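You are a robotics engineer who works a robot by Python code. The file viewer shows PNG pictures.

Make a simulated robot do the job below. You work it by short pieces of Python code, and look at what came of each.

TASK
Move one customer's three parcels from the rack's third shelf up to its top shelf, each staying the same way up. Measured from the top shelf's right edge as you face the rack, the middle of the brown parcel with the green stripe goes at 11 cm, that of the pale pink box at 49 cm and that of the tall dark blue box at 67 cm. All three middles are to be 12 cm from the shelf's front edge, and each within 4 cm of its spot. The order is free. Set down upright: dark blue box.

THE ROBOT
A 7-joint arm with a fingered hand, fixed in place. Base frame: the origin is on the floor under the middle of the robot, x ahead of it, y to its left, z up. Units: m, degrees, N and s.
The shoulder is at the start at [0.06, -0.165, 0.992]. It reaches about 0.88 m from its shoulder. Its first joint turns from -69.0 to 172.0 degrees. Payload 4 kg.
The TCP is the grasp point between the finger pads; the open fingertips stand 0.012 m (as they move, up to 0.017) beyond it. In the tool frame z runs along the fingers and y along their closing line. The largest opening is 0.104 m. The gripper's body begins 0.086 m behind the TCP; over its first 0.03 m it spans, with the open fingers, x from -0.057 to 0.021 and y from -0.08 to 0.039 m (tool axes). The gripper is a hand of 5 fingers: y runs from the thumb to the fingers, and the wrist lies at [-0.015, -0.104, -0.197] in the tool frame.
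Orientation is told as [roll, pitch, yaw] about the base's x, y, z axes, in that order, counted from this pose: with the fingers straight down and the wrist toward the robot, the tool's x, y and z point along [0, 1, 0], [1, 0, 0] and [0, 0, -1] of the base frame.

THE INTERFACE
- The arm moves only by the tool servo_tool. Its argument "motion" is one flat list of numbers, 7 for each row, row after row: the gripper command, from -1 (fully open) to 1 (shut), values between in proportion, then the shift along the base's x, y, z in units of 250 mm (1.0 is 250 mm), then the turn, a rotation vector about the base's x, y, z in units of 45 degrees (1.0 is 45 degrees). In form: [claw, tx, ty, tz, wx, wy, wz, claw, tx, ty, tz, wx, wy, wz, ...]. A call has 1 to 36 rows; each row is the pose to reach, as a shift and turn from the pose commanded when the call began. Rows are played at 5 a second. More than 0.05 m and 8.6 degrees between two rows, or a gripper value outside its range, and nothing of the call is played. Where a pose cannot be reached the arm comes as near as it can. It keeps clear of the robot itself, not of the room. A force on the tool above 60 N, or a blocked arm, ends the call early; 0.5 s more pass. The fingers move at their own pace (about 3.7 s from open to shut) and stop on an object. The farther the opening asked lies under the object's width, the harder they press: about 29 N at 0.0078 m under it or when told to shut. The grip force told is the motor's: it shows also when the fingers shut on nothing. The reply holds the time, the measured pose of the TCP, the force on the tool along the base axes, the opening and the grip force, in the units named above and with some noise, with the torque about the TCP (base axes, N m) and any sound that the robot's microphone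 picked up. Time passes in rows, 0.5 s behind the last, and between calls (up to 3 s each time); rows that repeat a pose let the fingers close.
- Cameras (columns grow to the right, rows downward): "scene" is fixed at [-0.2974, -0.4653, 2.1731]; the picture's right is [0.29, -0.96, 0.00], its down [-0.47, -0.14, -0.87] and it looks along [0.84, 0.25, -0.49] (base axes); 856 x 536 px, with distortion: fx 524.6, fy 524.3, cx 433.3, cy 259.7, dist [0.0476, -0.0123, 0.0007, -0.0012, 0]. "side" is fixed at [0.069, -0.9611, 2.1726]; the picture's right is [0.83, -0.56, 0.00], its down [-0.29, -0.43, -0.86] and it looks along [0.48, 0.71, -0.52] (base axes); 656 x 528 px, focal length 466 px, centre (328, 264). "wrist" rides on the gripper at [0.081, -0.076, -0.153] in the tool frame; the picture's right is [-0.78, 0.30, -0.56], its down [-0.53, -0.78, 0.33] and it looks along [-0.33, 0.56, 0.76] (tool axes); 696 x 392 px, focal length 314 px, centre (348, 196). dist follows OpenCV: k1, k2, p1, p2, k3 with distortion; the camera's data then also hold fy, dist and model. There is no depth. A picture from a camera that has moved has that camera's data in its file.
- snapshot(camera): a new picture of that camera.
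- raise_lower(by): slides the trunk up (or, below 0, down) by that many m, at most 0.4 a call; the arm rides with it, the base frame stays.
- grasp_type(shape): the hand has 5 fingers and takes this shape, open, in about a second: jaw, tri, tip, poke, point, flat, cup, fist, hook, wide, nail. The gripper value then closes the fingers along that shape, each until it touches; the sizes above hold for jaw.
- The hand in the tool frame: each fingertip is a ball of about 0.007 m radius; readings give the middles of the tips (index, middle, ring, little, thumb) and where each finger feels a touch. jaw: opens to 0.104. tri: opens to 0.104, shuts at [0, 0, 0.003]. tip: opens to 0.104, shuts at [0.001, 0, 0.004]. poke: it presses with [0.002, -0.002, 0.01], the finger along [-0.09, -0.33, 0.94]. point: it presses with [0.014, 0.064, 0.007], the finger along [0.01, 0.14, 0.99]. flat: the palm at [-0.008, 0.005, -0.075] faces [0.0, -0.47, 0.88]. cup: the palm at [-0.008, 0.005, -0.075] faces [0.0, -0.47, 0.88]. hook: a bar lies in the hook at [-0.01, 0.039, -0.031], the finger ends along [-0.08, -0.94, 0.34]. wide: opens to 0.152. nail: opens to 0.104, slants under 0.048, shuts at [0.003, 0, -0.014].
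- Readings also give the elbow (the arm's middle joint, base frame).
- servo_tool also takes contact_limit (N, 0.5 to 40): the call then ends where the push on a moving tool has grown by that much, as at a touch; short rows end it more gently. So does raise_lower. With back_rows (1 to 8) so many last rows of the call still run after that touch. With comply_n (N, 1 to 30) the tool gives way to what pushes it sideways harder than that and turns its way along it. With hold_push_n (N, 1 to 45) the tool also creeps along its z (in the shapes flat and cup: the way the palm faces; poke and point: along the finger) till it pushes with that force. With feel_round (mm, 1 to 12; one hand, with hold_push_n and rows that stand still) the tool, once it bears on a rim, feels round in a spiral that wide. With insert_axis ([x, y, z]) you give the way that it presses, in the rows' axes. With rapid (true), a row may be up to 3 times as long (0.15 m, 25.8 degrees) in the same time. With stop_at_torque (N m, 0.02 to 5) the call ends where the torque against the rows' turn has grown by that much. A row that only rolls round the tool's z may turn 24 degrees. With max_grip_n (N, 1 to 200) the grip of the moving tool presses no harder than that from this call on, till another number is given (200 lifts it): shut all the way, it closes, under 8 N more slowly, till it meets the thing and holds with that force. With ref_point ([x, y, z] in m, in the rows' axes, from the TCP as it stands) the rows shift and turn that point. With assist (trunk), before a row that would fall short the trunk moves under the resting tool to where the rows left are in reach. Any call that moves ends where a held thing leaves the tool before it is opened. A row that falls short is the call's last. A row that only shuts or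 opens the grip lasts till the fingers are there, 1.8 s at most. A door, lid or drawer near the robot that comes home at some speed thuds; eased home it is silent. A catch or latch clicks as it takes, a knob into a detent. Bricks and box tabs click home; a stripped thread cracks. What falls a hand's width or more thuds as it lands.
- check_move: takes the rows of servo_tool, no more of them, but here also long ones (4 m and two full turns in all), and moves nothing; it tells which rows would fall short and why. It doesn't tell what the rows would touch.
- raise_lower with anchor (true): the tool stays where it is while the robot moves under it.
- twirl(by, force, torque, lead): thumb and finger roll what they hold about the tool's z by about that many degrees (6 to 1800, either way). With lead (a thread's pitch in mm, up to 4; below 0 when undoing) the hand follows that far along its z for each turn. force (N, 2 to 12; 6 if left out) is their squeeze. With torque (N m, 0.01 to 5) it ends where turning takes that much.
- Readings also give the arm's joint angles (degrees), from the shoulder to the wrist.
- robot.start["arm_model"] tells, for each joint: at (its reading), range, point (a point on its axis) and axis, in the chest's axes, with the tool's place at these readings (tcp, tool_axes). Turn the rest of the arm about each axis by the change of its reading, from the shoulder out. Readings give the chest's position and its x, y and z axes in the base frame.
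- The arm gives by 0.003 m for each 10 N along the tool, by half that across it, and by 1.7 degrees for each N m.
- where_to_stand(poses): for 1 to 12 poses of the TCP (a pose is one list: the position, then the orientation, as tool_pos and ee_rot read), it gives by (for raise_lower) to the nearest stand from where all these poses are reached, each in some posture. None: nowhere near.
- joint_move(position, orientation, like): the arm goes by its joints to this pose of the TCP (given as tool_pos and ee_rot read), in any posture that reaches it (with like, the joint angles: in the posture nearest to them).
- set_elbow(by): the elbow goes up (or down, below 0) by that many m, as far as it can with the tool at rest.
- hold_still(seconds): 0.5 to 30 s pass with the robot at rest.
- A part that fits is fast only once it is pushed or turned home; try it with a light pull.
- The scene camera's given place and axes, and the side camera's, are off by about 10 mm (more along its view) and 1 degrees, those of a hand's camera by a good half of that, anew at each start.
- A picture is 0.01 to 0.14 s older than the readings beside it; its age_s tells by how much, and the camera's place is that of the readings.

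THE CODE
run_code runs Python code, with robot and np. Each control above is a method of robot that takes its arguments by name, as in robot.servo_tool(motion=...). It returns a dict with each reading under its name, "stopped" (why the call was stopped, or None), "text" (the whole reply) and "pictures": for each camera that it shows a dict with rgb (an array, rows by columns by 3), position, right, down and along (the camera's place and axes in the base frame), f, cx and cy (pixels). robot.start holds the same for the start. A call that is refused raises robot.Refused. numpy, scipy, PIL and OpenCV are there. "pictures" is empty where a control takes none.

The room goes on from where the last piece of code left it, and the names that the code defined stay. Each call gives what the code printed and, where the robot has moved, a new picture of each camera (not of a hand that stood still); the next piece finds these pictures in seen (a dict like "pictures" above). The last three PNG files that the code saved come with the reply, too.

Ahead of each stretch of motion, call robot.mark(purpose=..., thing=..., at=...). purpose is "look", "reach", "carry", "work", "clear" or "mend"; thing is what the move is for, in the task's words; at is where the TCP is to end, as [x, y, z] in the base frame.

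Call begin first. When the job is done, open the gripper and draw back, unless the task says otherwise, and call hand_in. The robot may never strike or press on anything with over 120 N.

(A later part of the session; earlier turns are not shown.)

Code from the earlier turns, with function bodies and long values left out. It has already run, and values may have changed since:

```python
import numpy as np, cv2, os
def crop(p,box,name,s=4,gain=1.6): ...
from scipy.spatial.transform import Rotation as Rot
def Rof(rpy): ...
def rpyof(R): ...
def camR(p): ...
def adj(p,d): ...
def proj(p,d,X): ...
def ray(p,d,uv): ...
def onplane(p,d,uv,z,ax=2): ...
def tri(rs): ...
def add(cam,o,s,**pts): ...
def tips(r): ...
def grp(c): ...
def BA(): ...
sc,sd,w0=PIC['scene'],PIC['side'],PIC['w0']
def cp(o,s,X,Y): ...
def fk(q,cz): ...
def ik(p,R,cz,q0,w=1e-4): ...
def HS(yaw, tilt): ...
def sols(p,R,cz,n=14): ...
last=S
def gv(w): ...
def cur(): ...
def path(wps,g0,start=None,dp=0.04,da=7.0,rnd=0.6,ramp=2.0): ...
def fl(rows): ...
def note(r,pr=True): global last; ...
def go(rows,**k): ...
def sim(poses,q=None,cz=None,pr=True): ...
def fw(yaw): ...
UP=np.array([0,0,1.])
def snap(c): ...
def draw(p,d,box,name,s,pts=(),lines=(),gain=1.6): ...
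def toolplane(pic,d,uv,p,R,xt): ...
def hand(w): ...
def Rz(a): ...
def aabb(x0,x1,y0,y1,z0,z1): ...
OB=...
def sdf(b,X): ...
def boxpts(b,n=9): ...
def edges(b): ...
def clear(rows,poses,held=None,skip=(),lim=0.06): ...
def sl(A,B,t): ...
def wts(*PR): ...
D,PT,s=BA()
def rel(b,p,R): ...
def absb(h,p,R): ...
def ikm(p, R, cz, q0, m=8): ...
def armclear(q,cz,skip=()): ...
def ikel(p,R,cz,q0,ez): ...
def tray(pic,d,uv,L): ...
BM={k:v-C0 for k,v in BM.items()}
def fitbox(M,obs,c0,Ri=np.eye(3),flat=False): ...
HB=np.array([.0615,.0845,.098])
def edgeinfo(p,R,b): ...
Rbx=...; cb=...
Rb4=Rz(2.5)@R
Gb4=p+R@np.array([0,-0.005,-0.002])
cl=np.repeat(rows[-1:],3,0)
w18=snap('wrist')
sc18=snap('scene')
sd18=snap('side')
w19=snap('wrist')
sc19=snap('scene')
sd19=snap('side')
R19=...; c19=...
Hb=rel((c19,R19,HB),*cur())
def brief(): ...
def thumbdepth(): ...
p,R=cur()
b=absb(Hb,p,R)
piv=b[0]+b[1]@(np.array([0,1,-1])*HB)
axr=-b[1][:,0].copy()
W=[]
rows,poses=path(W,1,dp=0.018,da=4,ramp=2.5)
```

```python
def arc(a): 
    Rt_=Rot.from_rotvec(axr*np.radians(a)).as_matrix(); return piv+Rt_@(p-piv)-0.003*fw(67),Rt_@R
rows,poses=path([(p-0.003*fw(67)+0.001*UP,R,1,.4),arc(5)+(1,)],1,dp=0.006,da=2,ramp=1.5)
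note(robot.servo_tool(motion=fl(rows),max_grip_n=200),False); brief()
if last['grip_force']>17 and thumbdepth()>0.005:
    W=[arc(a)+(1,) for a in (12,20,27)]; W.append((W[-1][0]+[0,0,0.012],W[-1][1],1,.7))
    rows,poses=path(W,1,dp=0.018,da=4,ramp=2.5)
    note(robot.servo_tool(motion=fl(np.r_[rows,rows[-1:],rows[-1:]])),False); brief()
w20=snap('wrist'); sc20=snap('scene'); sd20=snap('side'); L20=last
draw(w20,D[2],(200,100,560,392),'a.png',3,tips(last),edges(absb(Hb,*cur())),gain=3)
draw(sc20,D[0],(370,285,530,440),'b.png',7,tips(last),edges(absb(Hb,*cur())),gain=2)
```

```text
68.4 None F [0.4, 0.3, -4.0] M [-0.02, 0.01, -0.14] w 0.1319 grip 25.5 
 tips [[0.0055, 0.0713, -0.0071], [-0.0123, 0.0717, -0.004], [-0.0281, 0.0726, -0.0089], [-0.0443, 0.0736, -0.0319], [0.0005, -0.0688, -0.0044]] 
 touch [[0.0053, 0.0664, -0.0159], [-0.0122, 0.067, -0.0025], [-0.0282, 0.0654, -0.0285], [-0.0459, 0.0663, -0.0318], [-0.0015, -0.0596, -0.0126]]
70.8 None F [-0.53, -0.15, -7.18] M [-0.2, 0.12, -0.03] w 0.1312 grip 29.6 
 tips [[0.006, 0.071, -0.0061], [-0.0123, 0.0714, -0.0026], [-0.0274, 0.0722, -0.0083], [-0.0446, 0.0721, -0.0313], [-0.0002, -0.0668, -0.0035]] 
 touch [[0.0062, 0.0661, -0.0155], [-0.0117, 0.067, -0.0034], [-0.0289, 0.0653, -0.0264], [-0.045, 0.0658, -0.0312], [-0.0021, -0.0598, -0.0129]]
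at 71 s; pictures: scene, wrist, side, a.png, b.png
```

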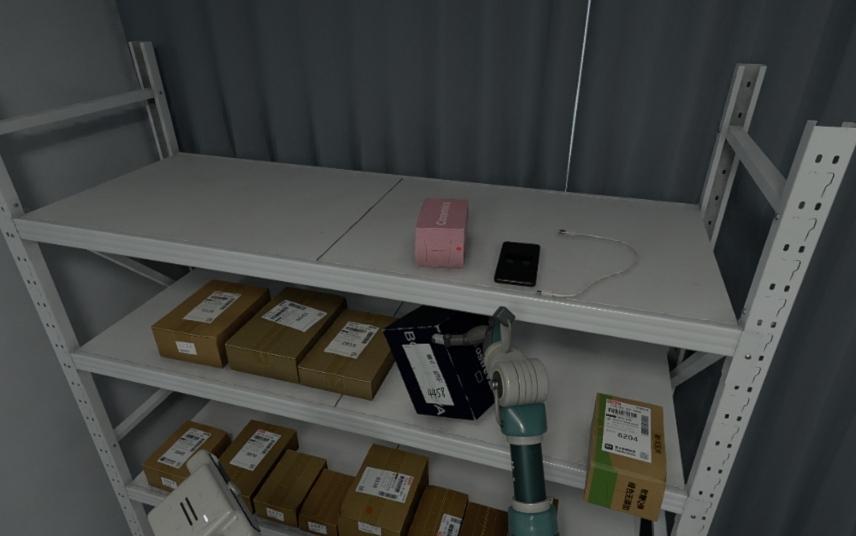

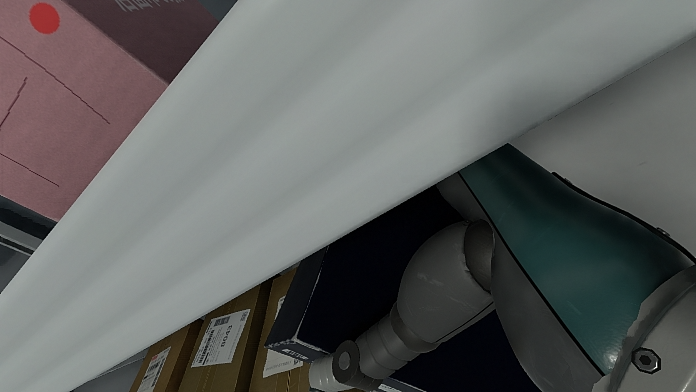

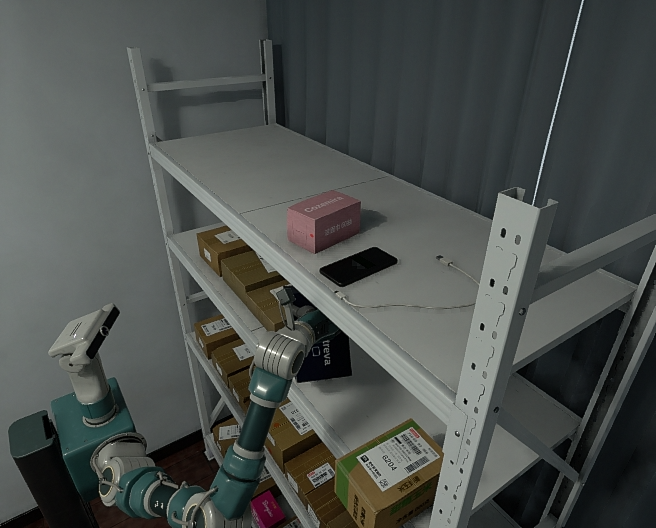

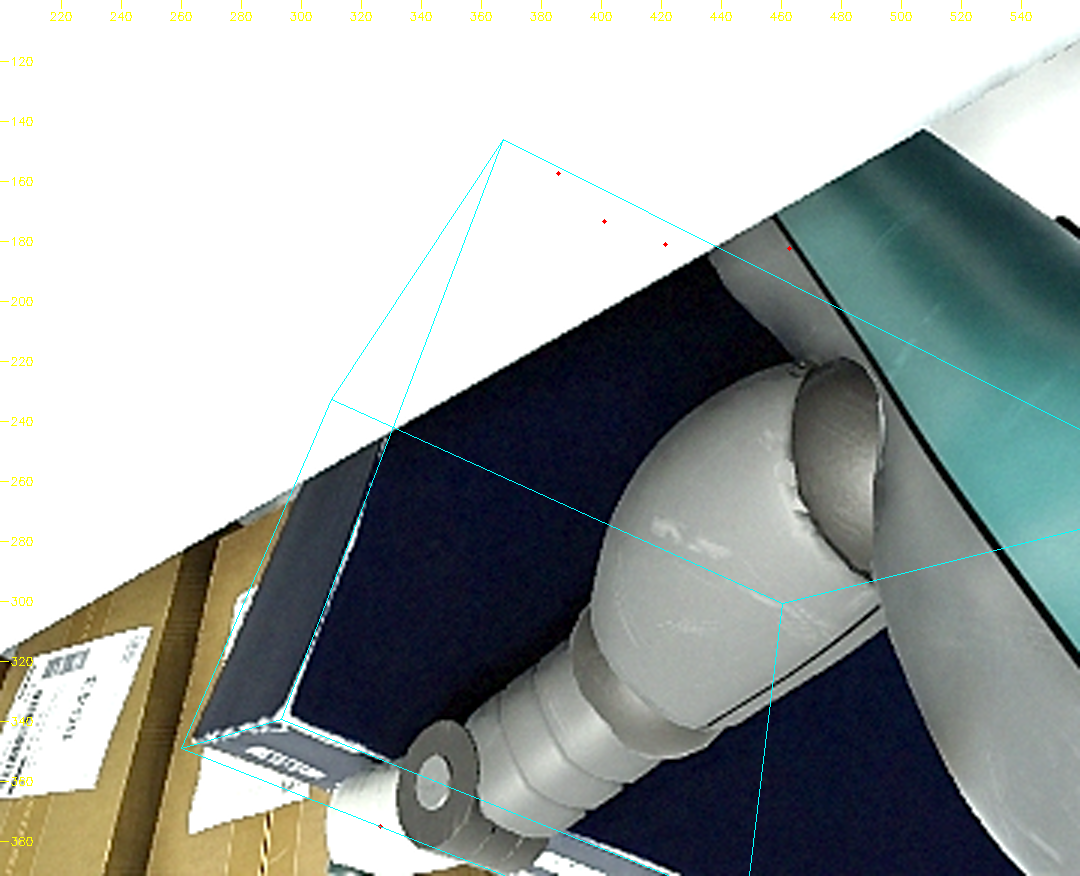

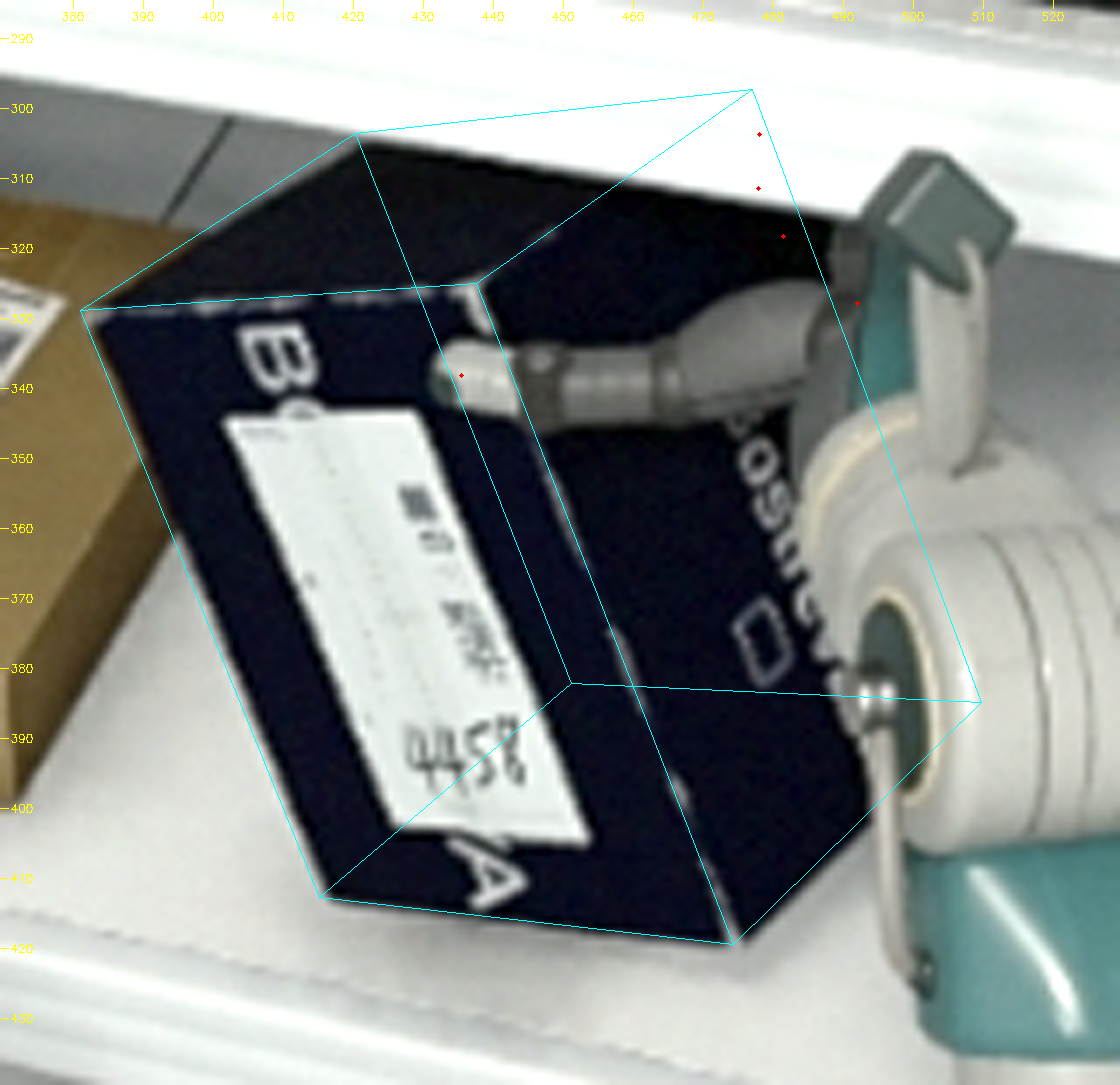

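```python
p,R=cur(); Ra=HS(72,10)
xm=boxpts(absb(Hb,np.zeros(3),Ra))[:,0].max(); zm=boxpts(absb(Hb,np.zeros(3),Ra))[:,2].min(); print(xm,zm)
xo=0.422-xm; ztop=1.722-zm
WA=[([0.41,-0.24,1.587],Ra,1),([xo,-0.225,1.60],Ra,1),([xo,-0.20,ztop-0.208],Ra,1)]
rows,poses=path(WA,1,dp=0.028,da=5,ramp=3,rnd=0.7); clear(rows,poses,Hb,skip=('blue',)); q=sim(poses,pr=False); qa=sim(poses[-1:],q)
Rd=HS(48,9)
# touch-down pose: far bottom edge 8.45 cm beyond the wanted middle
bd=absb(Hb,np.zeros(3),Rd); pv=bd[0]+bd[1]@(np.array([0,1,-1])*HB); yd=np.degrees(np.arctan2(bd[1][1,0],bd[1][0,0]))+90
Td=np.array([0.555,-0.03,1.7025])+HB[1]*fw(yd)-pv; print(Td,yd)
WB=[([0.45,-0.085,ztop],HS(55,9),1),(Td+[-0.01,-0.005,0.016],Rd,1),(Td+[0,0,0.004],Rd,1,.5)]
r2,p2=path(WB,1,start=(np.array([xo,-0.20,ztop]),Ra),dp=0.028,da=5,ramp=3); clear(r2,p2,Hb,skip=('blue',)); q=sim(p2,qa,1.412)
print(robot.check_move(motion=fl(rows))['text'][:150])
# the second leg, as it would lie relative to the present trunk height
allr,_=path(WA+[(np.array(w[0])-[0,0,.21],w[1],1) for w in WB],1,dp=0.04,da=7); print(robot.check_move(motion=fl(allr))['text'][:300])
```

```text
0.11095608335446328 -0.22449325960722571
16 rows {'top': (0.0407, 0, 'cam0'), 'beam': (0.0252, 0, 'p10'), 'Htop': (0.028, 14), 'Hbeam': (0.028, 12), 'Hs3': (0.014, 2)}
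[ 0.311 -0.2    1.738] [165.  47. -78.  59. -64.  88. -89.] el [ 0.12 -0.4   1.44] wr [ 0.15 -0.35  1.76] cam [ 0.2  -0.31  1.84] 0.0
[ 0.5623 -0.0152  1.9252] 46.25799172651703
15 rows {'Htop': (0.0049, 14), 'Hbeam': (0.0209, 8), 'Hpink': (0.0259, 9)}
[ 0.315 -0.197  1.946] [164.  47. -78.  60. -64.  87. -89.] el [ 0.12 -0.4   1.65] wr [ 0.15 -0.35  1.97] cam [ 0.2  -0.3   2.05] 0.0
[ 0.325 -0.188  1.946] [164.  46. -79.  61. -66.  85. -87.] el [ 0.12 -0.4   1.65] wr [ 0.16 -0.34  1.97] cam [ 0.21 -0.29  2.05] 0.0
[ 0.343 -0.173  1.946] [163.  45. -80.  63. -68.  83. -85.] el [ 0.13 -0.39  1.66] wr [ 0.17 -0.32  1.97] cam [ 0.22 -0.27  2.05] 0.0
[ 0.365 -0.156  1.946] [162.  43. -82.  64. -70.  80. -82.] el [ 0.14 -0.38  1.66] wr [ 0.19 -0.29  1.96] cam [ 0.24 -0.25  2.05] 0.0
[ 0.386 -0.138  1.946] [162.  41. -83.  65. -73.  78. -79.] el [ 0.14 -0.37  1.67] wr [ 0.2  -0.27  1.96] cam [ 0.26 -0.23  2.05] 0.0
[ 0.408 -0.12   1.946] [161.  39. -85.  65. -76.  75. -76.] el [ 0.15 -0.36  1.68] wr [ 0.22 -0.24  1.96] cam [ 0.27 -0.2   2.05] 0.0
[ 0.429 -0.102  1.946] [161.  36. -87.  64. -79.  74. -73.] el [ 0.15 -0.35  1.68] wr [ 0.24 -0.21  1.96] cam [ 0.29 -0.18  2.05] 0.0
[ 0.451 -0.085  1.946] [160.  33. -88.  63. -81.  72. -71.] el [ 0.16 -0.33  1.69] wr [ 0.25 -0.19  1.96] cam [ 0.31 -0.16  2.05] 0.0
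[ 0.474 -0.07   1.945] [159.  30. -90.  61. -83.  70. -69.] el [ 0.17 -0.32  1.7 ] wr [ 0.27 -0.17  1.96] cam [ 0.33 -0.14  2.05] 0.0
[ 0.498 -0.055  1.944] [157.  26. -91.  58. -85.  69. -68.] el [ 0.18 -0.3   1.7 ] wr [ 0.29 -0.14  1.96] cam [ 0.35 -0.12  2.05] 0.0
[ 0.521 -0.04   1.943] [156.  23. -92.  55. -86.  67. -67.] el [ 0.19 -0.28  1.71] wr [ 0.31 -0.12  1.96] cam [ 0.37 -0.1   2.05] 0.0
[ 0.543 -0.026  1.941] [155.  19. -93.  51. -87.  66. -67.] el [ 0.2  -0.26  1.71] wr [ 0.33 -0.11  1.96] cam [ 0.39 -0.08  2.04] 0.0
[ 0.556 -0.019  1.935] [154.  18. -94.  50. -88.  65. -66.] el [ 0.21 -0.25  1.71] wr [ 0.35 -0.1   1.95] cam [ 0.41 -0.07  2.04] 0.0
[ 0.561 -0.016  1.931] [153.  18. -94.  51. -89.  65. -65.] el [ 0.21 -0.25  1.71] wr [ 0.35 -0.09  1.95] cam [ 0.41 -0.07  2.03] 0.0
[ 0.562 -0.015  1.929] [153.  18. -94.  51. -89.  64. -65.] el [ 0.21 -0.25  1.71] wr [ 0.35 -0.09  1.95] cam [ 0.41 -0.07  2.03] 0.0
every row is in reach
fingertips at the last pose, as now bent (base frame): [[0.378, -0.227, 1.747], [0.378, -0.227, 1.729], [0.376, -0.235, 1.714], 
every row is in reach
fingertips at the last pose, as now bent (base frame): [[0.612, -0.067, 1.727], [0.612, -0.067, 1.709], [0.608, -0.073, 1.694], [0.591, -0.092, 1.682], [0.511, 0.026, 1.721]]
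at 71 s; pictures: scene, wrist, side
```

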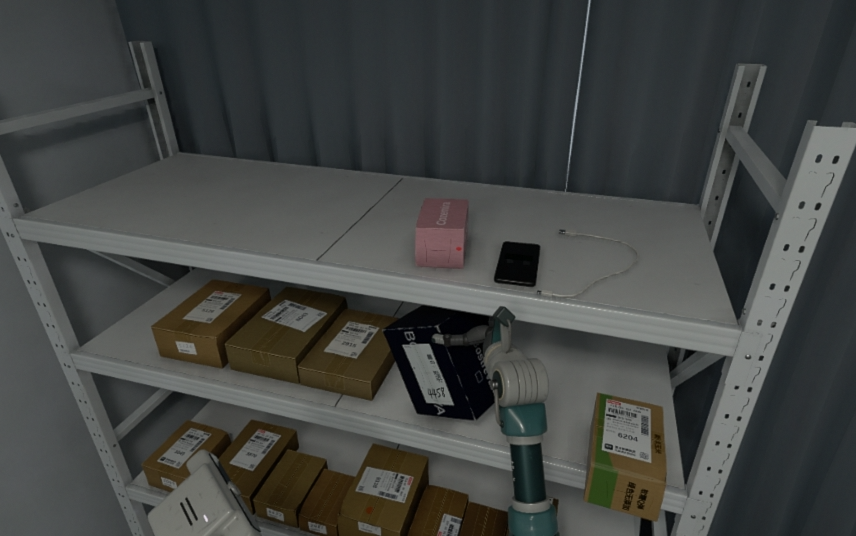

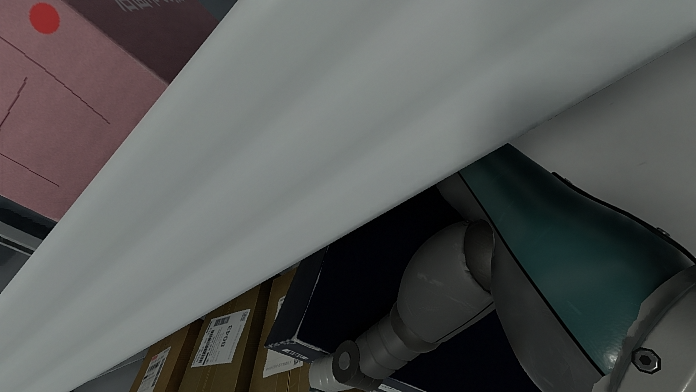

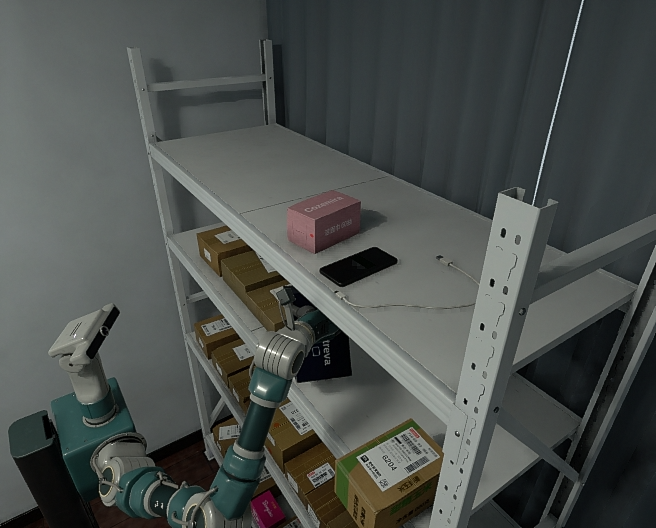

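```python
robot.mark(purpose="carry",thing="tall dark blue box",at=[0.535,-0.092,1.878])
note(robot.servo_tool(motion=fl(rows)),False); brief()
print(boxpts(absb(Hb,*cur()))[:,0].max())
if not last['stopped'] and boxpts(absb(Hb,*cur()))[:,0].max()<0.435:
    note(robot.raise_lower(by=0.21),False); brief(); print(last['tool_pos'],last['joint angles'])
w21=snap('wrist'); sc21=snap('scene'); sd21=snap('side'); L21=last
draw(w21,D[2],(200,100,560,392),'a.png',3,tips(last),edges(absb(Hb,*cur())),gain=3)
draw(sc21,D[0],(250,100,520,350),'b.png',4,tips(last),edges(absb(Hb,*cur())),gain=2)
```

```text
74.3 None F [-0.1, 0.0, -6.2] M [-0.19, 0.08, 0.02] w 0.1309 grip 29.1 
 tips [[0.0051, 0.0704, -0.0063], [-0.0123, 0.0714, -0.0026], [-0.0274, 0.0722, -0.0083], [-0.0445, 0.0711, -0.0298], [-0.0002, -0.0668, -0.0035]] 
 touch [[0.0066, 0.0655, -0.0143], [-0.0117, 0.0663, -0.0029], [-0.0302, 0.065, -0.0264], [-0.0469, 0.0646, -0.0318], [-0.0008, -0.062, -0.0136]]
0.423707622875585
77.5 None F [-0.2, -0.3, -7.3] M [-0.18, 0.08, 0.0] w 0.1313 grip 29.4 
 tips [[0.0051, 0.0704, -0.0063], [-0.0108, 0.0716, -0.0029], [-0.0274, 0.0722, -0.0083], [-0.0445, 0.0711, -0.0298], [-0.0002, -0.0668, -0.0035]] 
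 touch [[0.0056, 0.0661, -0.0151], [-0.0111, 0.0657, -0.0032], [-0.0302, 0.0648, -0.0266], [-0.0461, 0.0653, -0.0316], [-0.0022, -0.0602, -0.013]]
[0.313, -0.2017, 1.9498] [157.8, 44.5, -63.3, 59.3, -73.6, 92.5, -86.8]
at 78 s; pictures: scene, wrist, side, a.png, b.png
```

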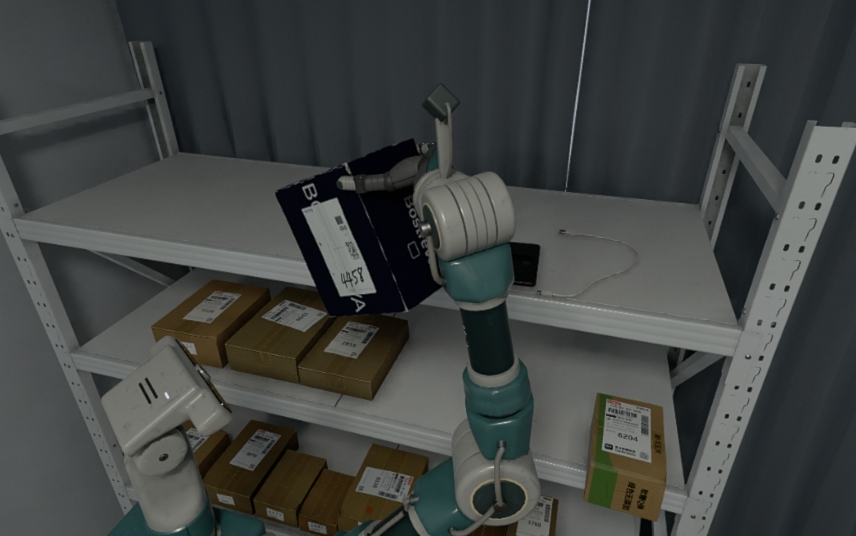

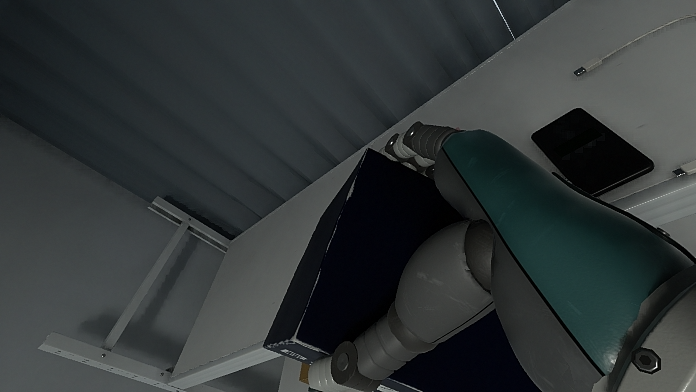

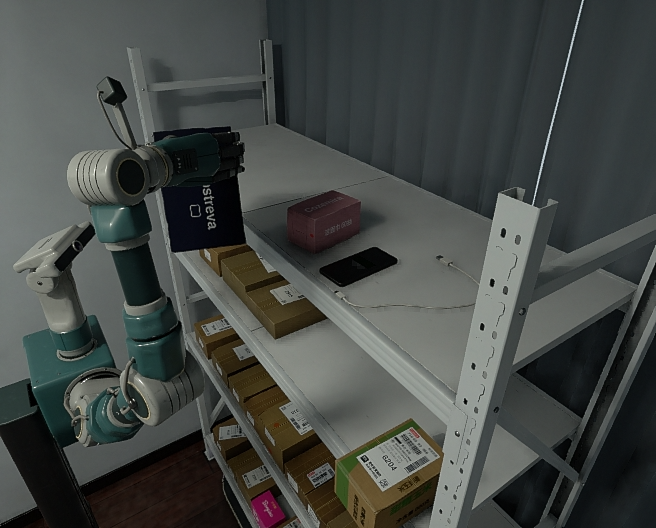

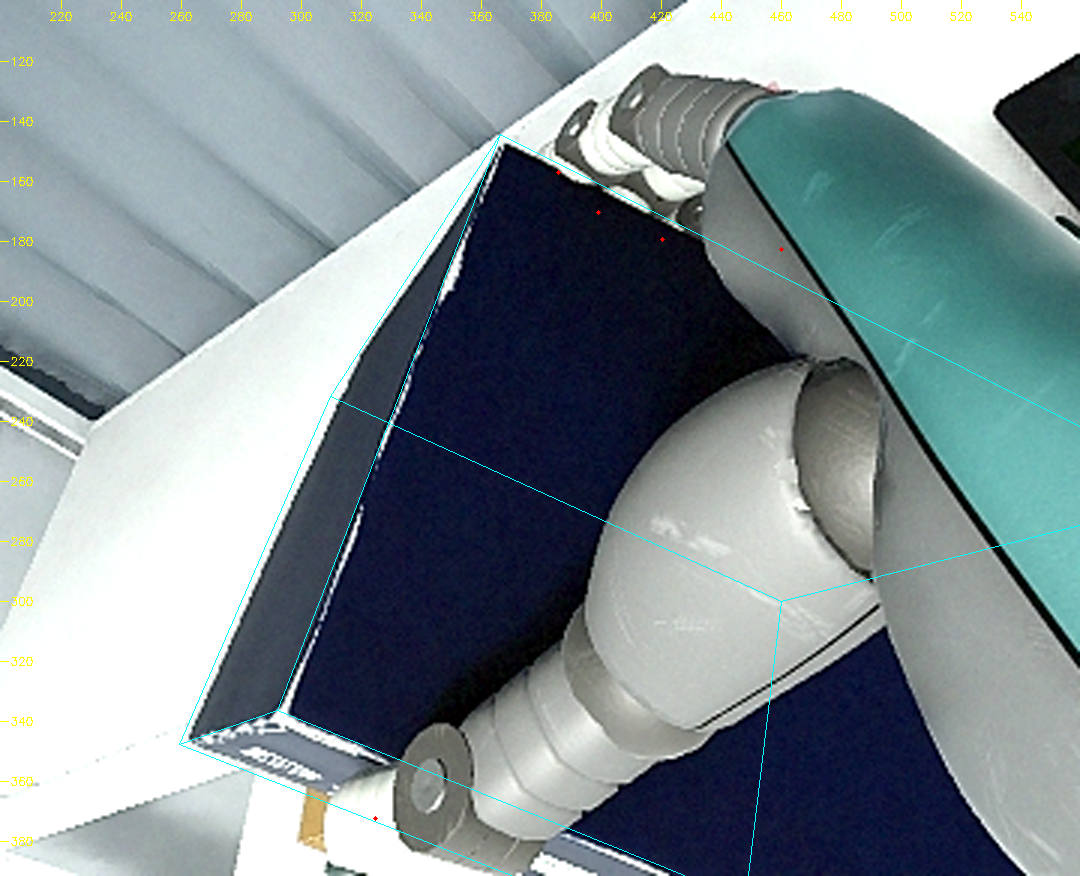

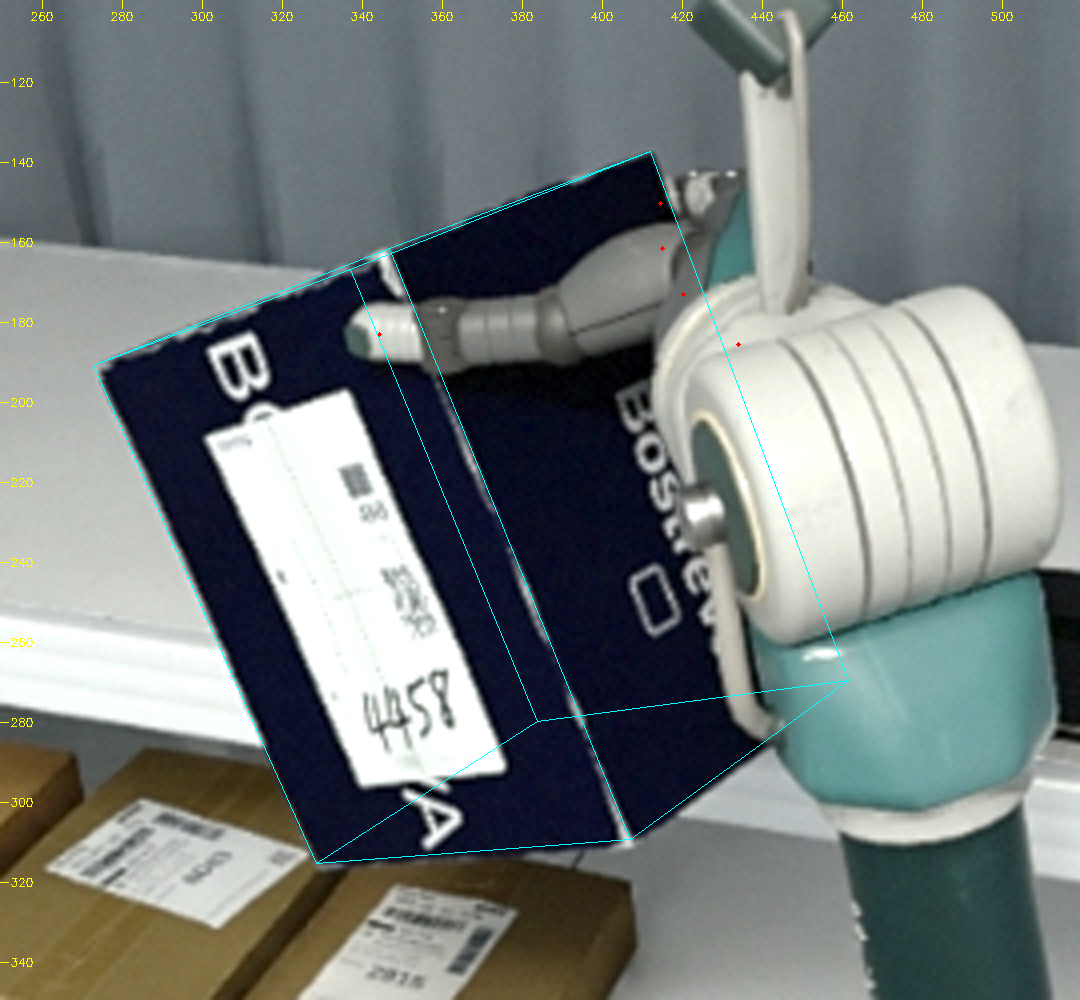

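```python
Rd=HS(65,8)
bd=absb(Hb,np.zeros(3),Rd); pv=bd[0]+bd[1]@(np.array([0,1,-1])*HB); yd=np.degrees(np.arctan2(bd[1][1,0],bd[1][0,0]))+90
Td=np.array([0.568,-0.031,1.7035])+HB[1]*fw(yd)-pv; print(Td,yd)
WB=[([0.42,-0.065,1.948],HS(67,9),1),(Td+[-0.015,-0.005,0.017],Rd,1),(Td+[0,0,0.004],Rd,1,.5)]
rows,poses=path(WB,1,dp=0.028,da=5,ramp=3); clear(rows,poses,Hb,skip=('blue',))
def rock(p,R):
    b=absb(Hb,p,R); piv=b[0]+b[1]@(np.array([0,1,-1])*HB); y_=np.degrees(np.arctan2(b[1][1,0],b[1][0,0])); rv=Rot.from_matrix(Rz(y_)@b[1].T).as_rotvec()
    return [(piv+Rot.from_rotvec(rv*t).apply(p-piv),Rot.from_rotvec(rv*t).as_matrix()@R,1) for t in (.25,.5,.75,1)]
Wr=rock(Td,Rd); r2,p2=path(Wr,1,start=(Td,Rd),dp=0.016,da=3.5,ramp=3); r2[:,0]=gv(.13); clear(r2,p2,Hb,skip=('blue',))
q=sim(poses+p2,pr=False); print(Wr[-1][0],q,armclear(q,1.412,('blue',)))
t=robot.check_move(motion=fl(path(WB+Wr,1)[0]))['text']; print(t[:200])
if t.startswith('every'):
    robot.mark(purpose="carry",thing="tall dark blue box",at=[float(x) for x in Wr[-1][0]])
    note(robot.servo_tool(motion=fl(rows)),False); brief()
    note(robot.servo_tool(motion=fl([[1,0,0,-d/.25,0,0,0] for d in np.arange(1,6)*0.002]),contact_limit=2.5),False); brief(); print(last['tool_pos'])
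```

```text
[ 0.569  -0.0183  1.925 ] 63.24839135199412
16 rows {'Htop': (0.0059, 15), 'Hbeam': (0.0208, 10), 'Hpink': (0.0348, 9)}
10 rows {'pink': (0.023, 9, 'p20'), 'Htop': (0.0017, 2), 'Hbeam': (0.0025, 9), 'Hpink': (0.0351, 9)}
[ 0.5343 -0.0917  1.8786] [ 131.1842   47.1214  -72.4779   87.6957 -105.5714   43.4239  -45.9484] ('top', np.float64(0.088))
every row is in reach
fingertips at the last pose, as now bent (base frame): [[0.595, -0.128, 1.882], [0.598, -0.121, 1.867], [0.599, -0.122, 1.85], [0.591, -0.137, 1.827], [0.471, -0.066, 1.877]]
81.2 None F [0.5, -0.4, -5.1] M [-0.17, 0.17, 0.01] w 0.1304 grip 29.1 
 tips [[0.006, 0.0706, -0.0058], [-0.0123, 0.0709, -0.003], [-0.0274, 0.0722, -0.0083], [-0.0445, 0.0711, -0.0298], [-0.0002, -0.0668, -0.0035]] 
 touch [[0.0063, 0.0658, -0.0148], [-0.0121, 0.0657, -0.0037], [-0.0295, 0.0647, -0.026], [-0.0457, 0.065, -0.0314], [-0.0008, -0.0601, -0.0133]]
82.6 stopped in row 4: the force on the tool changed by as much as was asked; the commanded pose now lies on the row's line, as far along as the tool got F [0.1, -0.9, -4.2] M [-0.11, 0.12, 0.01] w 0.1299 grip 29.4 
 tips [[0.006, 0.0706, -0.0058], [-0.0107, 0.0709, -0.0027], [-0.0285, 0.0717, -0.0065], [-0.0451, 0.0698, -0.0306], [0.0022, -0.0665, -0.0041]] 
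 touch [[0.0071, 0.0666, -0.0159], [-0.011, 0.0656, -0.0035], [-0.0304, 0.0645, -0.0256], [-0.0458, 0.0656, -0.0296], [0.0007, -0.0594, -0.0136]]
[0.5692, -0.0181, 1.9271]
at 83 s; pictures: scene, wrist, side
```

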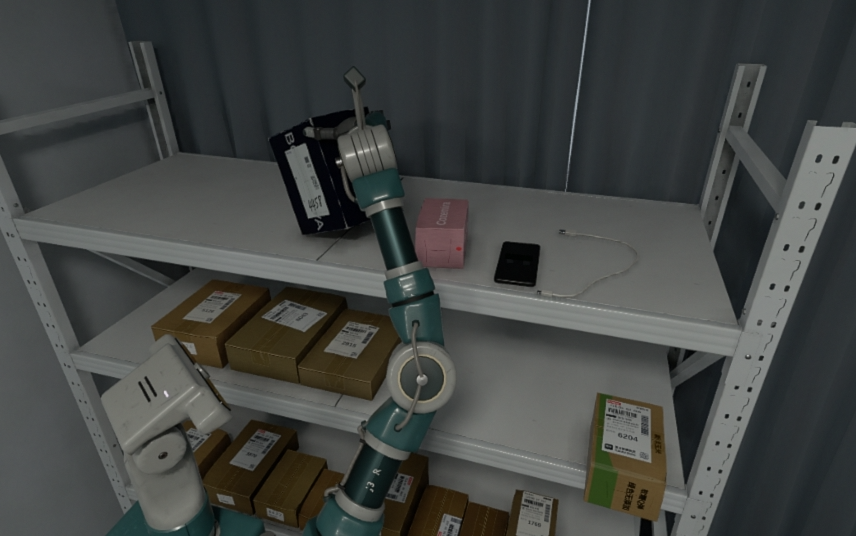

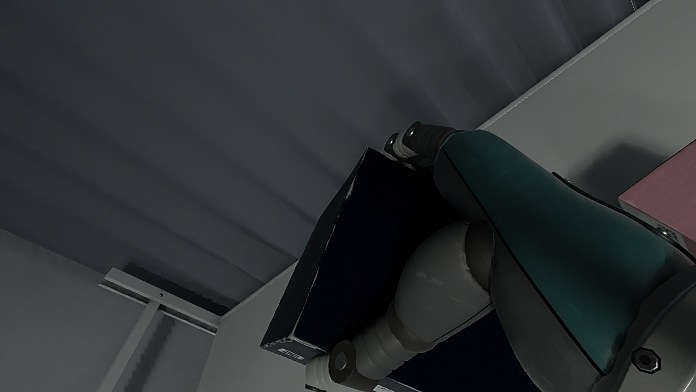

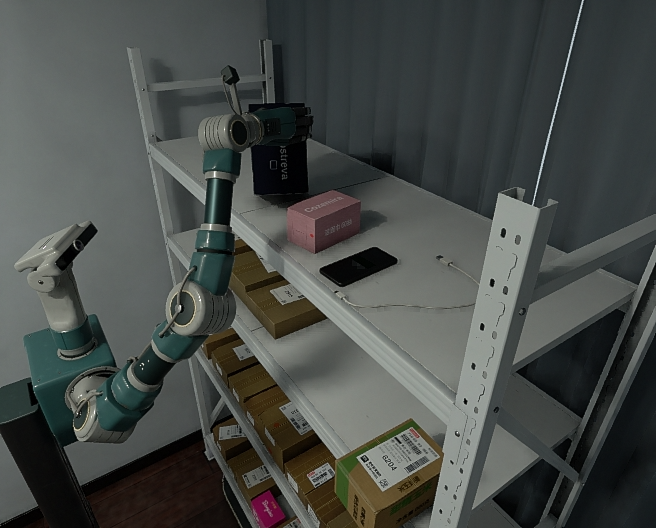

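```python
Wr=rock(*cur()); Wr=[(w[0]-UP*0.0015*(i+1)/4,w[1],1) for i,w in enumerate(Wr)]
rows,poses=path(Wr,1,dp=0.016,da=3.5,ramp=3)
go(rows)
```

```text
time: 85.1
tool_pos: [0.5336, -0.087, 1.8796]
ee_rot: [105.0, -0.3, -25.2]
contact_force: [2.0, 1.5, 0.5]
torque: [-0.13, 0.22, -0.06]
grip_width: 0.1302
grip_force: 28.7
shape: wide
fingertips: [[0.006, 0.0706, -0.0058], [-0.0107, 0.0709, -0.0027], [-0.0285, 0.0717, -0.0065], [-0.0436, 0.071, -0.0299], [-0.0002, -0.0662, -0.0043]]
touch: [[0.0074, 0.0658, -0.0145], [-0.0112, 0.0663, -0.0031], [-0.029, 0.0664, -0.0263], [-0.0446, 0.0657, -0.0302], [-0.0015, -0.0602, -0.0133]]
joint angles: [130.8, 46.1, -70.7, 88.5, -107.7, 45.4, -44.5]
elbow: [0.2442, -0.4002, 1.5809]
joints allow a turn about the tool's z of: [100.0, -170.0]
trunk travel left (down, up): [-0.907, 0.003]
chest position: [0.0037, -0.0032, 1.4123]
chest axes: [[1.0, 0.0003, -0.0027], [-0.0003, 1.0, 0.002], [0.0027, -0.002, 1.0]]
at 85 s; pictures: scene, wrist, side
```

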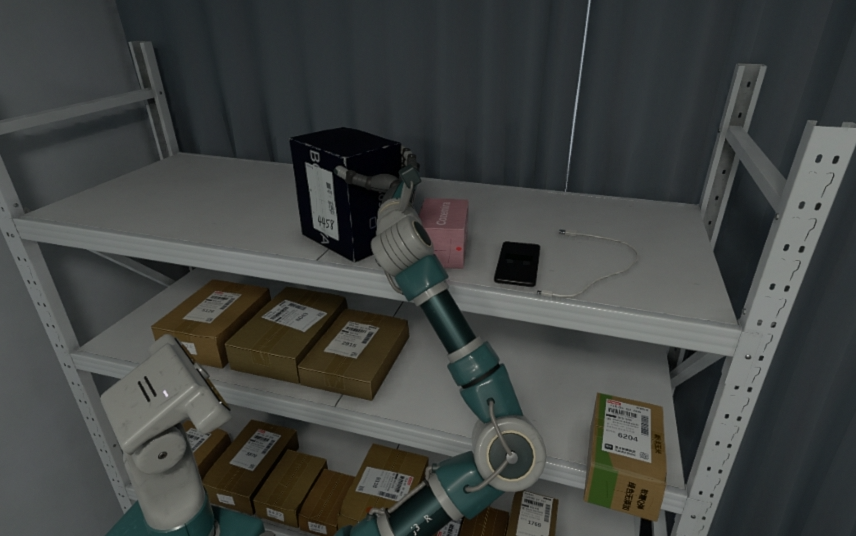

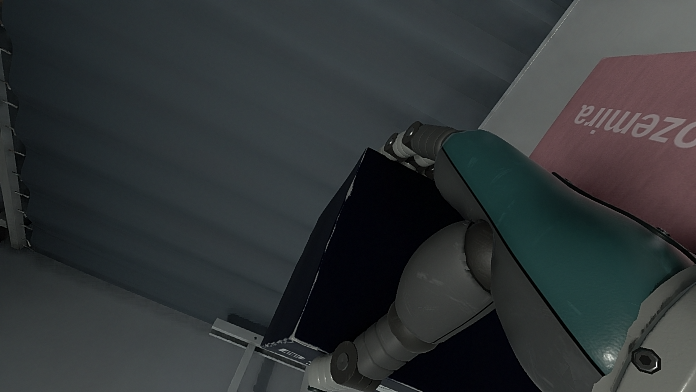

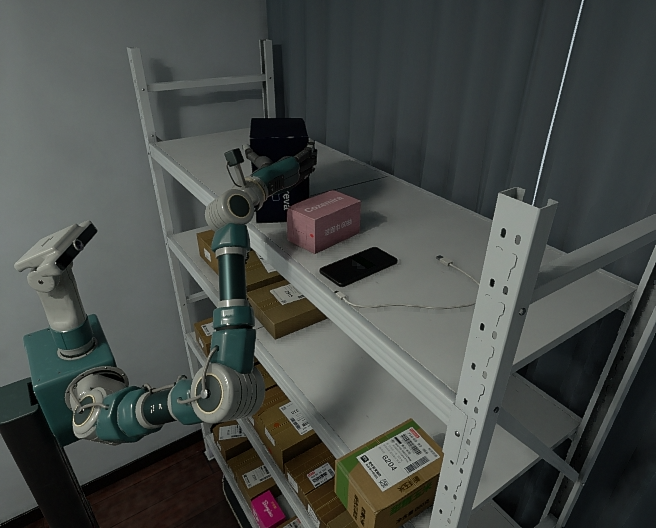

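```python
b=absb(Hb,*cur()); OB['blue']=b; print(b[0])
def RV(yaw,pitch):
    c,s=np.cos(np.radians(pitch)),np.sin(np.radians(pitch)); z=c*fw(yaw)+s*UP; y=-s*fw(yaw)+c*UP; return np.c_[np.cross(y,z),y,z]
CAB=np.array([onplane(sc,D[0],cp((470,170),4,*q),1.704) for q in [(330,497),(400,503),(440,492),(500,447),(560,423),(620,402),(652,378),(671,345),(655,312),(620,292),(520,268),(430,258)]]); print(CAB[:,:2].T)
CABd=np.array([np.interp(np.linspace(0,11,100),range(12),CAB[:,k]) for k in range(3)]).T
print('edge',[onplane(sc,D[0],cp((470,170),4,*q),1.702) for q in [(1075,618),(975,325)]])
for yw in (-10,-15,-20,-25):
    print(yw,[(y,round(float(sdf((np.array([.566,y,1.748]),Rz(yw),np.array([.0915,.061,.047])),CABd).min()),4)) for y in (-.595,-.605,-.612,-.618)])
Rg=RV(-2,6); Pg=np.array([0.36,-0.581,1.39])
p,R=cur()
W5=[(p-0.04*fw(65)+0.003*UP,R,-1,.6),([0.37,-0.24,1.86],sl(R,Rg,.2),-1),([0.33,-0.43,1.72],sl(R,Rg,.6),gv(.135)),([0.32,-0.56,1.50],sl(R,Rg,.95),gv(.12)),([0.325,-0.58,1.395],Rg,gv(.12)),(Pg,Rg,gv(.12),.6)]
rows,poses=path(W5,-1); clear(rows,poses); q=sim(poses)
print(robot.check_move(motion=fl(rows))['text'][:300])
```

```text
[ 0.5676 -0.0267  1.8023]
[[ 0.4706  0.4742  0.4875  0.5319  0.5603  0.587   0.614   0.6496  0.6827  0.7003  0.7143  0.7136]
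 [-0.4306 -0.4584 -0.4735 -0.4958 -0.5199 -0.5449 -0.5588 -0.568  -0.5618 -0.5462 -0.4992 -0.4558]]
edge [array([ 0.4684, -0.7035,  1.702 ]), array([ 0.7148, -0.7044,  1.702 ])]
-10 [(-0.595, -0.003), (-0.605, -0.003), (-0.612, -0.003), (-0.618, 0.0028)]
-15 [(-0.595, -0.003), (-0.605, -0.003), (-0.612, 0.0028), (-0.618, 0.0086)]
-20 [(-0.595, -0.003), (-0.605, -0.0012), (-0.612, 0.0054), (-0.618, 0.011)]
-25 [(-0.595, -0.003), (-0.605, 0.0011), (-0.612, 0.0075), (-0.618, 0.0129)]
26 rows {'pink': (0.0228, 1, 'p20'), 'brown': (0.0197, 25, 'th2'), 'blue': (0.0073, 0, 'th1')}
[ 0.531 -0.092  1.88 ] [ 130.   47.  -71.   88. -106.   45.  -46.] el [ 0.24 -0.4   1.58] wr [ 0.36 -0.22  1.81] cam [ 0.39 -0.21  1.92] 0.0
[ 0.523 -0.109  1.881] [ 131.   49.  -70.   89. -104.   45.  -48.] el [ 0.23 -0.41  1.57] wr [ 0.35 -0.23  1.82] cam [ 0.38 -0.23  1.92] 0.0
[ 0.505 -0.131  1.88 ] [ 132.   53.  -69.   91. -102.   47.  -51.] el [ 0.22 -0.42  1.57] wr [ 0.33 -0.25  1.82] cam [ 0.36 -0.25  1.92] 0.0
[ 0.477 -0.155  1.876] [ 133.   57.  -68.   94. -101.   50.  -55.] el [ 0.2  -0.44  1.56] wr [ 0.3  -0.27  1.81] cam [ 0.33 -0.26  1.92] 0.0
[ 0.446 -0.18   1.872] [136.  62. -67.  98. -99.  53. -59.] el [ 0.18 -0.45  1.55] wr [ 0.26 -0.29  1.81] cam [ 0.29 -0.28  1.91] 0.0
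[ 0.415 -0.204  1.867] [138.  66. -66. 100. -98.  57. -63.] el [ 0.16 -0.47  1.53] wr [ 0.23 -0.31  1.81] cam [ 0.25 -0.29  1.91] 0.0
[ 0.387 -0.229  1.861] [140.  70. -65. 103. -96.  60. -69.] el [ 0.14 -0.48  1.52] wr [ 0.2  -0.33  1.8 ] cam [ 0.22 -0.3   1.9 ] 0.0
[ 0.369 -0.255  1.848] [141.  74. -64. 105. -95.  61. -75.] el [ 0.12 -0.49  1.5 ] wr [ 0.18 -0.35  1.79] cam [ 0.2  -0.32  1.89] 0.0
[ 0.361 -0.282  1.829] [140.  80. -64. 107. -95.  60. -82.] el [ 0.1  -0.5   1.48] wr [ 0.16 -0.37  1.77] cam [ 0.18 -0.33  1.87] 0.0
[ 0.355 -0.31   1.808] [139.  85. -64. 110. -95.  58. -90.] el [ 0.08 -0.5   1.45] wr [ 0.16 -0.39  1.75] cam [ 0.17 -0.34  1.84] 0.0
[ 0.349 -0.338  1.788] [139.  91. -65. 112. -94.  55. -98.] el [ 0.06 -0.5   1.43] wr [ 0.15 -0.41  1.72] cam [ 0.16 -0.35  1.82] 0.0
[ 0.343 -0.366  1.767] [ 138.   96.  -66.  113.  -93.   51. -106.] el [ 0.04 -0.5   1.4 ] wr [ 0.14 -0.43  1.7 ] cam [ 0.16 -0.37  1.79] 0.0
[ 0.338 -0.394  1.747] [ 138.  102.  -68.  114.  -92.   47. -116.] el [ 0.02 -0.5   1.38] wr [ 0.13 -0.45  1.67] cam [ 0.15 -0.38  1.76] 0.0
[ 0.332 -0.421  1.724] [ 139.  107.  -71.  115.  -90.   42. -126.] el [ 0.   -0.49  1.35] wr [ 0.13 -0.47  1.65] cam [ 0.15 -0.39  1.73] 0.0
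[ 0.329 -0.444  1.696] [ 140.  113.  -75.  116.  -87.   36. -137.] el [-0.02 -0.48  1.33] wr [ 0.12 -0.48  1.61] cam [ 0.14 -0.4   1.69] 0.0
[ 0.327 -0.464  1.662] [ 143.  119.  -81.  118.  -84.   31. -150.] el [-0.03 -0.47  1.3 ] wr [ 0.12 -0.5   1.57] cam [ 0.15 -0.41  1.64] 0.0
[ 0.326 -0.484  1.628] [ 148.  125.  -88.  118.  -79.   29. -166.] el [-0.04 -0.45  1.26] wr [ 0.12 -0.51  1.53] cam [ 0.15 -0.42  1.6 ] 0.0
[ 0.324 -0.504  1.594] [ 170.  131.  -99.  120.  -88.   40. -172.] el [ 0.03 -0.43  1.21] wr [ 0.12 -0.51  1.5 ] cam [ 0.15 -0.44  1.55] 0.0131
[ 0.323 -0.524  1.56 ] [ 151.  134.  -96.  124.  -90.   21. -172.] el [-0.05 -0.42  1.22] wr [ 0.13 -0.5   1.47] cam [ 0.16 -0.45  1.5 ] 0.0421
[ 0.321 -0.544  1.526] [ 106.  134.  -93.  113. -127.  -32. -131.] el [-0.15 -0.42  1.35] wr [ 0.13 -0.56  1.41] cam [ 0.17 -0.46  1.46] 0.0001
[ 0.321 -0.56   1.491] [ 110.  134. -101.  109. -129.  -38. -137.] el [-0.15 -0.42  1.33] wr [ 0.13 -0.57  1.37] cam [ 0.17 -0.48  1.41] 0.0
[ 0.322 -0.569  1.453] [ 113.  134. -108.  106. -131.  -44. -141.] el [-0.14 -0.42  1.32] wr [ 0.13 -0.58  1.33] cam [ 0.18 -0.48  1.37] 0.0
[ 0.326 -0.576  1.417] [ 116.  134. -115.  103. -133.  -49. -145.] el [-0.14 -0.42  1.31] wr [ 0.14 -0.58  1.29] cam [ 0.18 -0.49  1.33] 0.0
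[ 0.338 -0.58   1.396] [ 120.  132. -120.  100. -134.  -51. -147.] el [-0.12 -0.43  1.3 ] wr [ 0.15 -0.59  1.27] cam [ 0.2  -0.49  1.3 ] 0.0
[ 0.354 -0.581  1.391] [ 122.  131. -122.   98. -133.  -51. -149.] el [-0.11 -0.43  1.29] wr [ 0.17 -0.59  1.27] cam [ 0.21 -0.49  1.3 ] 0.0
[ 0.36  -0.581  1.39 ] [ 123.  130. -123.   98. -133.  -51. -150.] el [-0.11 -0.44  1.29] wr [ 0.17 -0.59  1.27] cam [ 0.22 -0.5   1.3 ] 0.0
would fall short: row 18, 19, 20, 21, 22, 23, 24, 25, 26 (row 18: joint 1, 7 at its end (1 is at the shoulder); short by 0.015 m and 2.0 degrees; another posture of the arm reaches the last pose; with assist the robot looks for a place from which the rows are in reach)
fingertips at the last pose, a
at 85 s; pictures: scene, wrist, side
```

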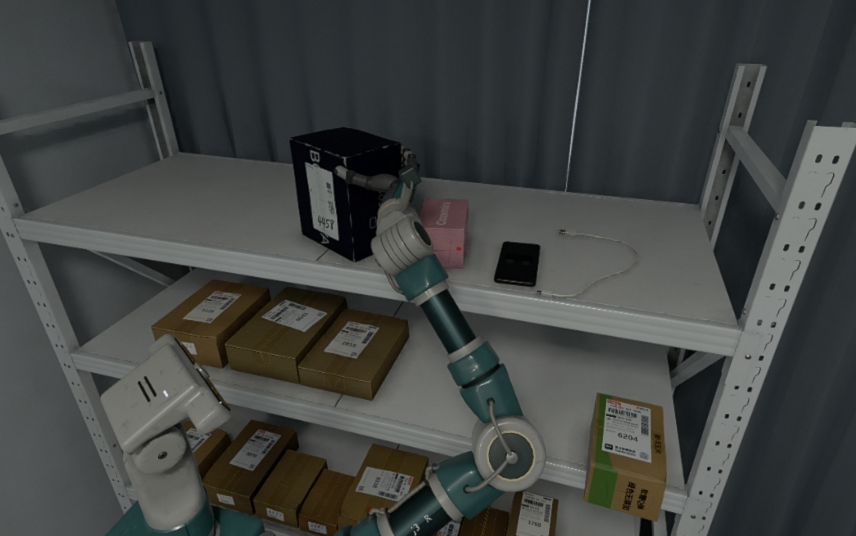

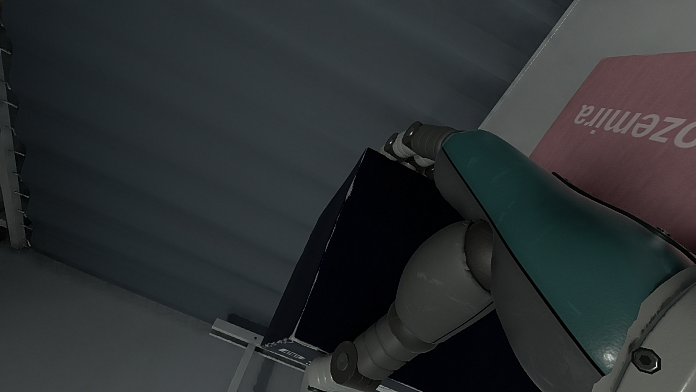

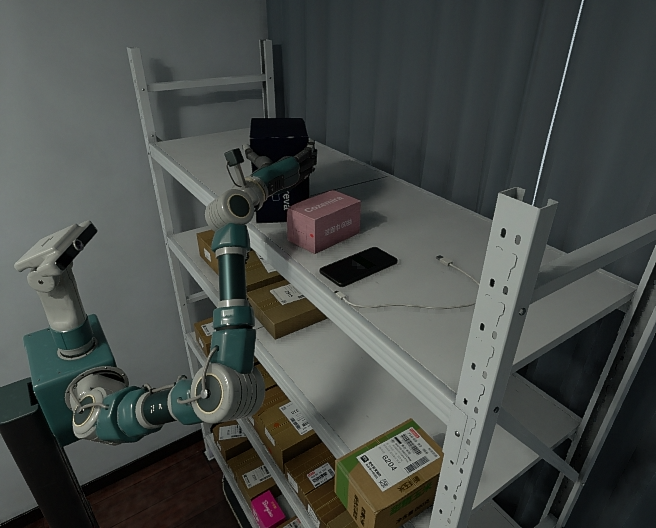

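```python
qn=np.array(last['joint angles'])
for nm,pp,RR in [('out',[.26,-.58,1.765],RV(-5,6)),('grasp',[.405,-.585,1.75],RV(-2,6)),('place',[.425,-.575,1.75],RV(-18,6)),('push',[.475,-.585,1.745],RV(-18,0))]:
  for ez in (1.25,1.32,1.39,1.46):
    for q0 in ([90,70,-40,100,-90,50,-150.],[90,70,-40,100,90,-50,30.],[90,70,-40,100,-150,-40,-60.]):
        q,e=ikel(np.array(pp),RR,1.412,np.array(q0),ez)
        if e<2e-3 and abs(fk(q,1.412)[2][3][2]-ez)<.01: print(nm,ez,q.round(0),fk(q,1.412)[2][3].round(2))
```

```text
out 1.39 [103. 119. -50.  96. 156. -18. -52.] [-0.09 -0.47  1.39]
out 1.46 [  81.  131.  -48.   96. -136.  -21. -108.] [-0.15 -0.43  1.46]
grasp 1.39 [127. 101. -77.  87. 151. -13. -61.] [ 0.02 -0.5   1.39]
grasp 1.46 [  71.  110.  -42.   87. -127.  -18. -128.] [-0.03 -0.49  1.46]
grasp 1.46 [  71.  110.  -42.   87. -127.  -18. -128.] [-0.03 -0.49  1.46]
place 1.39 [ 130.  100.  -83.   98. -164.   12. -118.] [ 0.03 -0.5   1.39]
place 1.39 [130. 100. -83.  98.  16. -12.  63.] [ 0.03 -0.5   1.39]
place 1.39 [ 130.  100.  -83.   98. -164.   12. -118.] [ 0.03 -0.5   1.39]
place 1.46 [ 70. 109. -40.  98. -41. -16. 135.] [-0.03 -0.49  1.46]
push 1.39 [ 20.  83.  33.  91.  43. -18.  28.] [ 0.09 -0.5   1.39]
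at 85 s; pictures: none, as the robot has not moved
```

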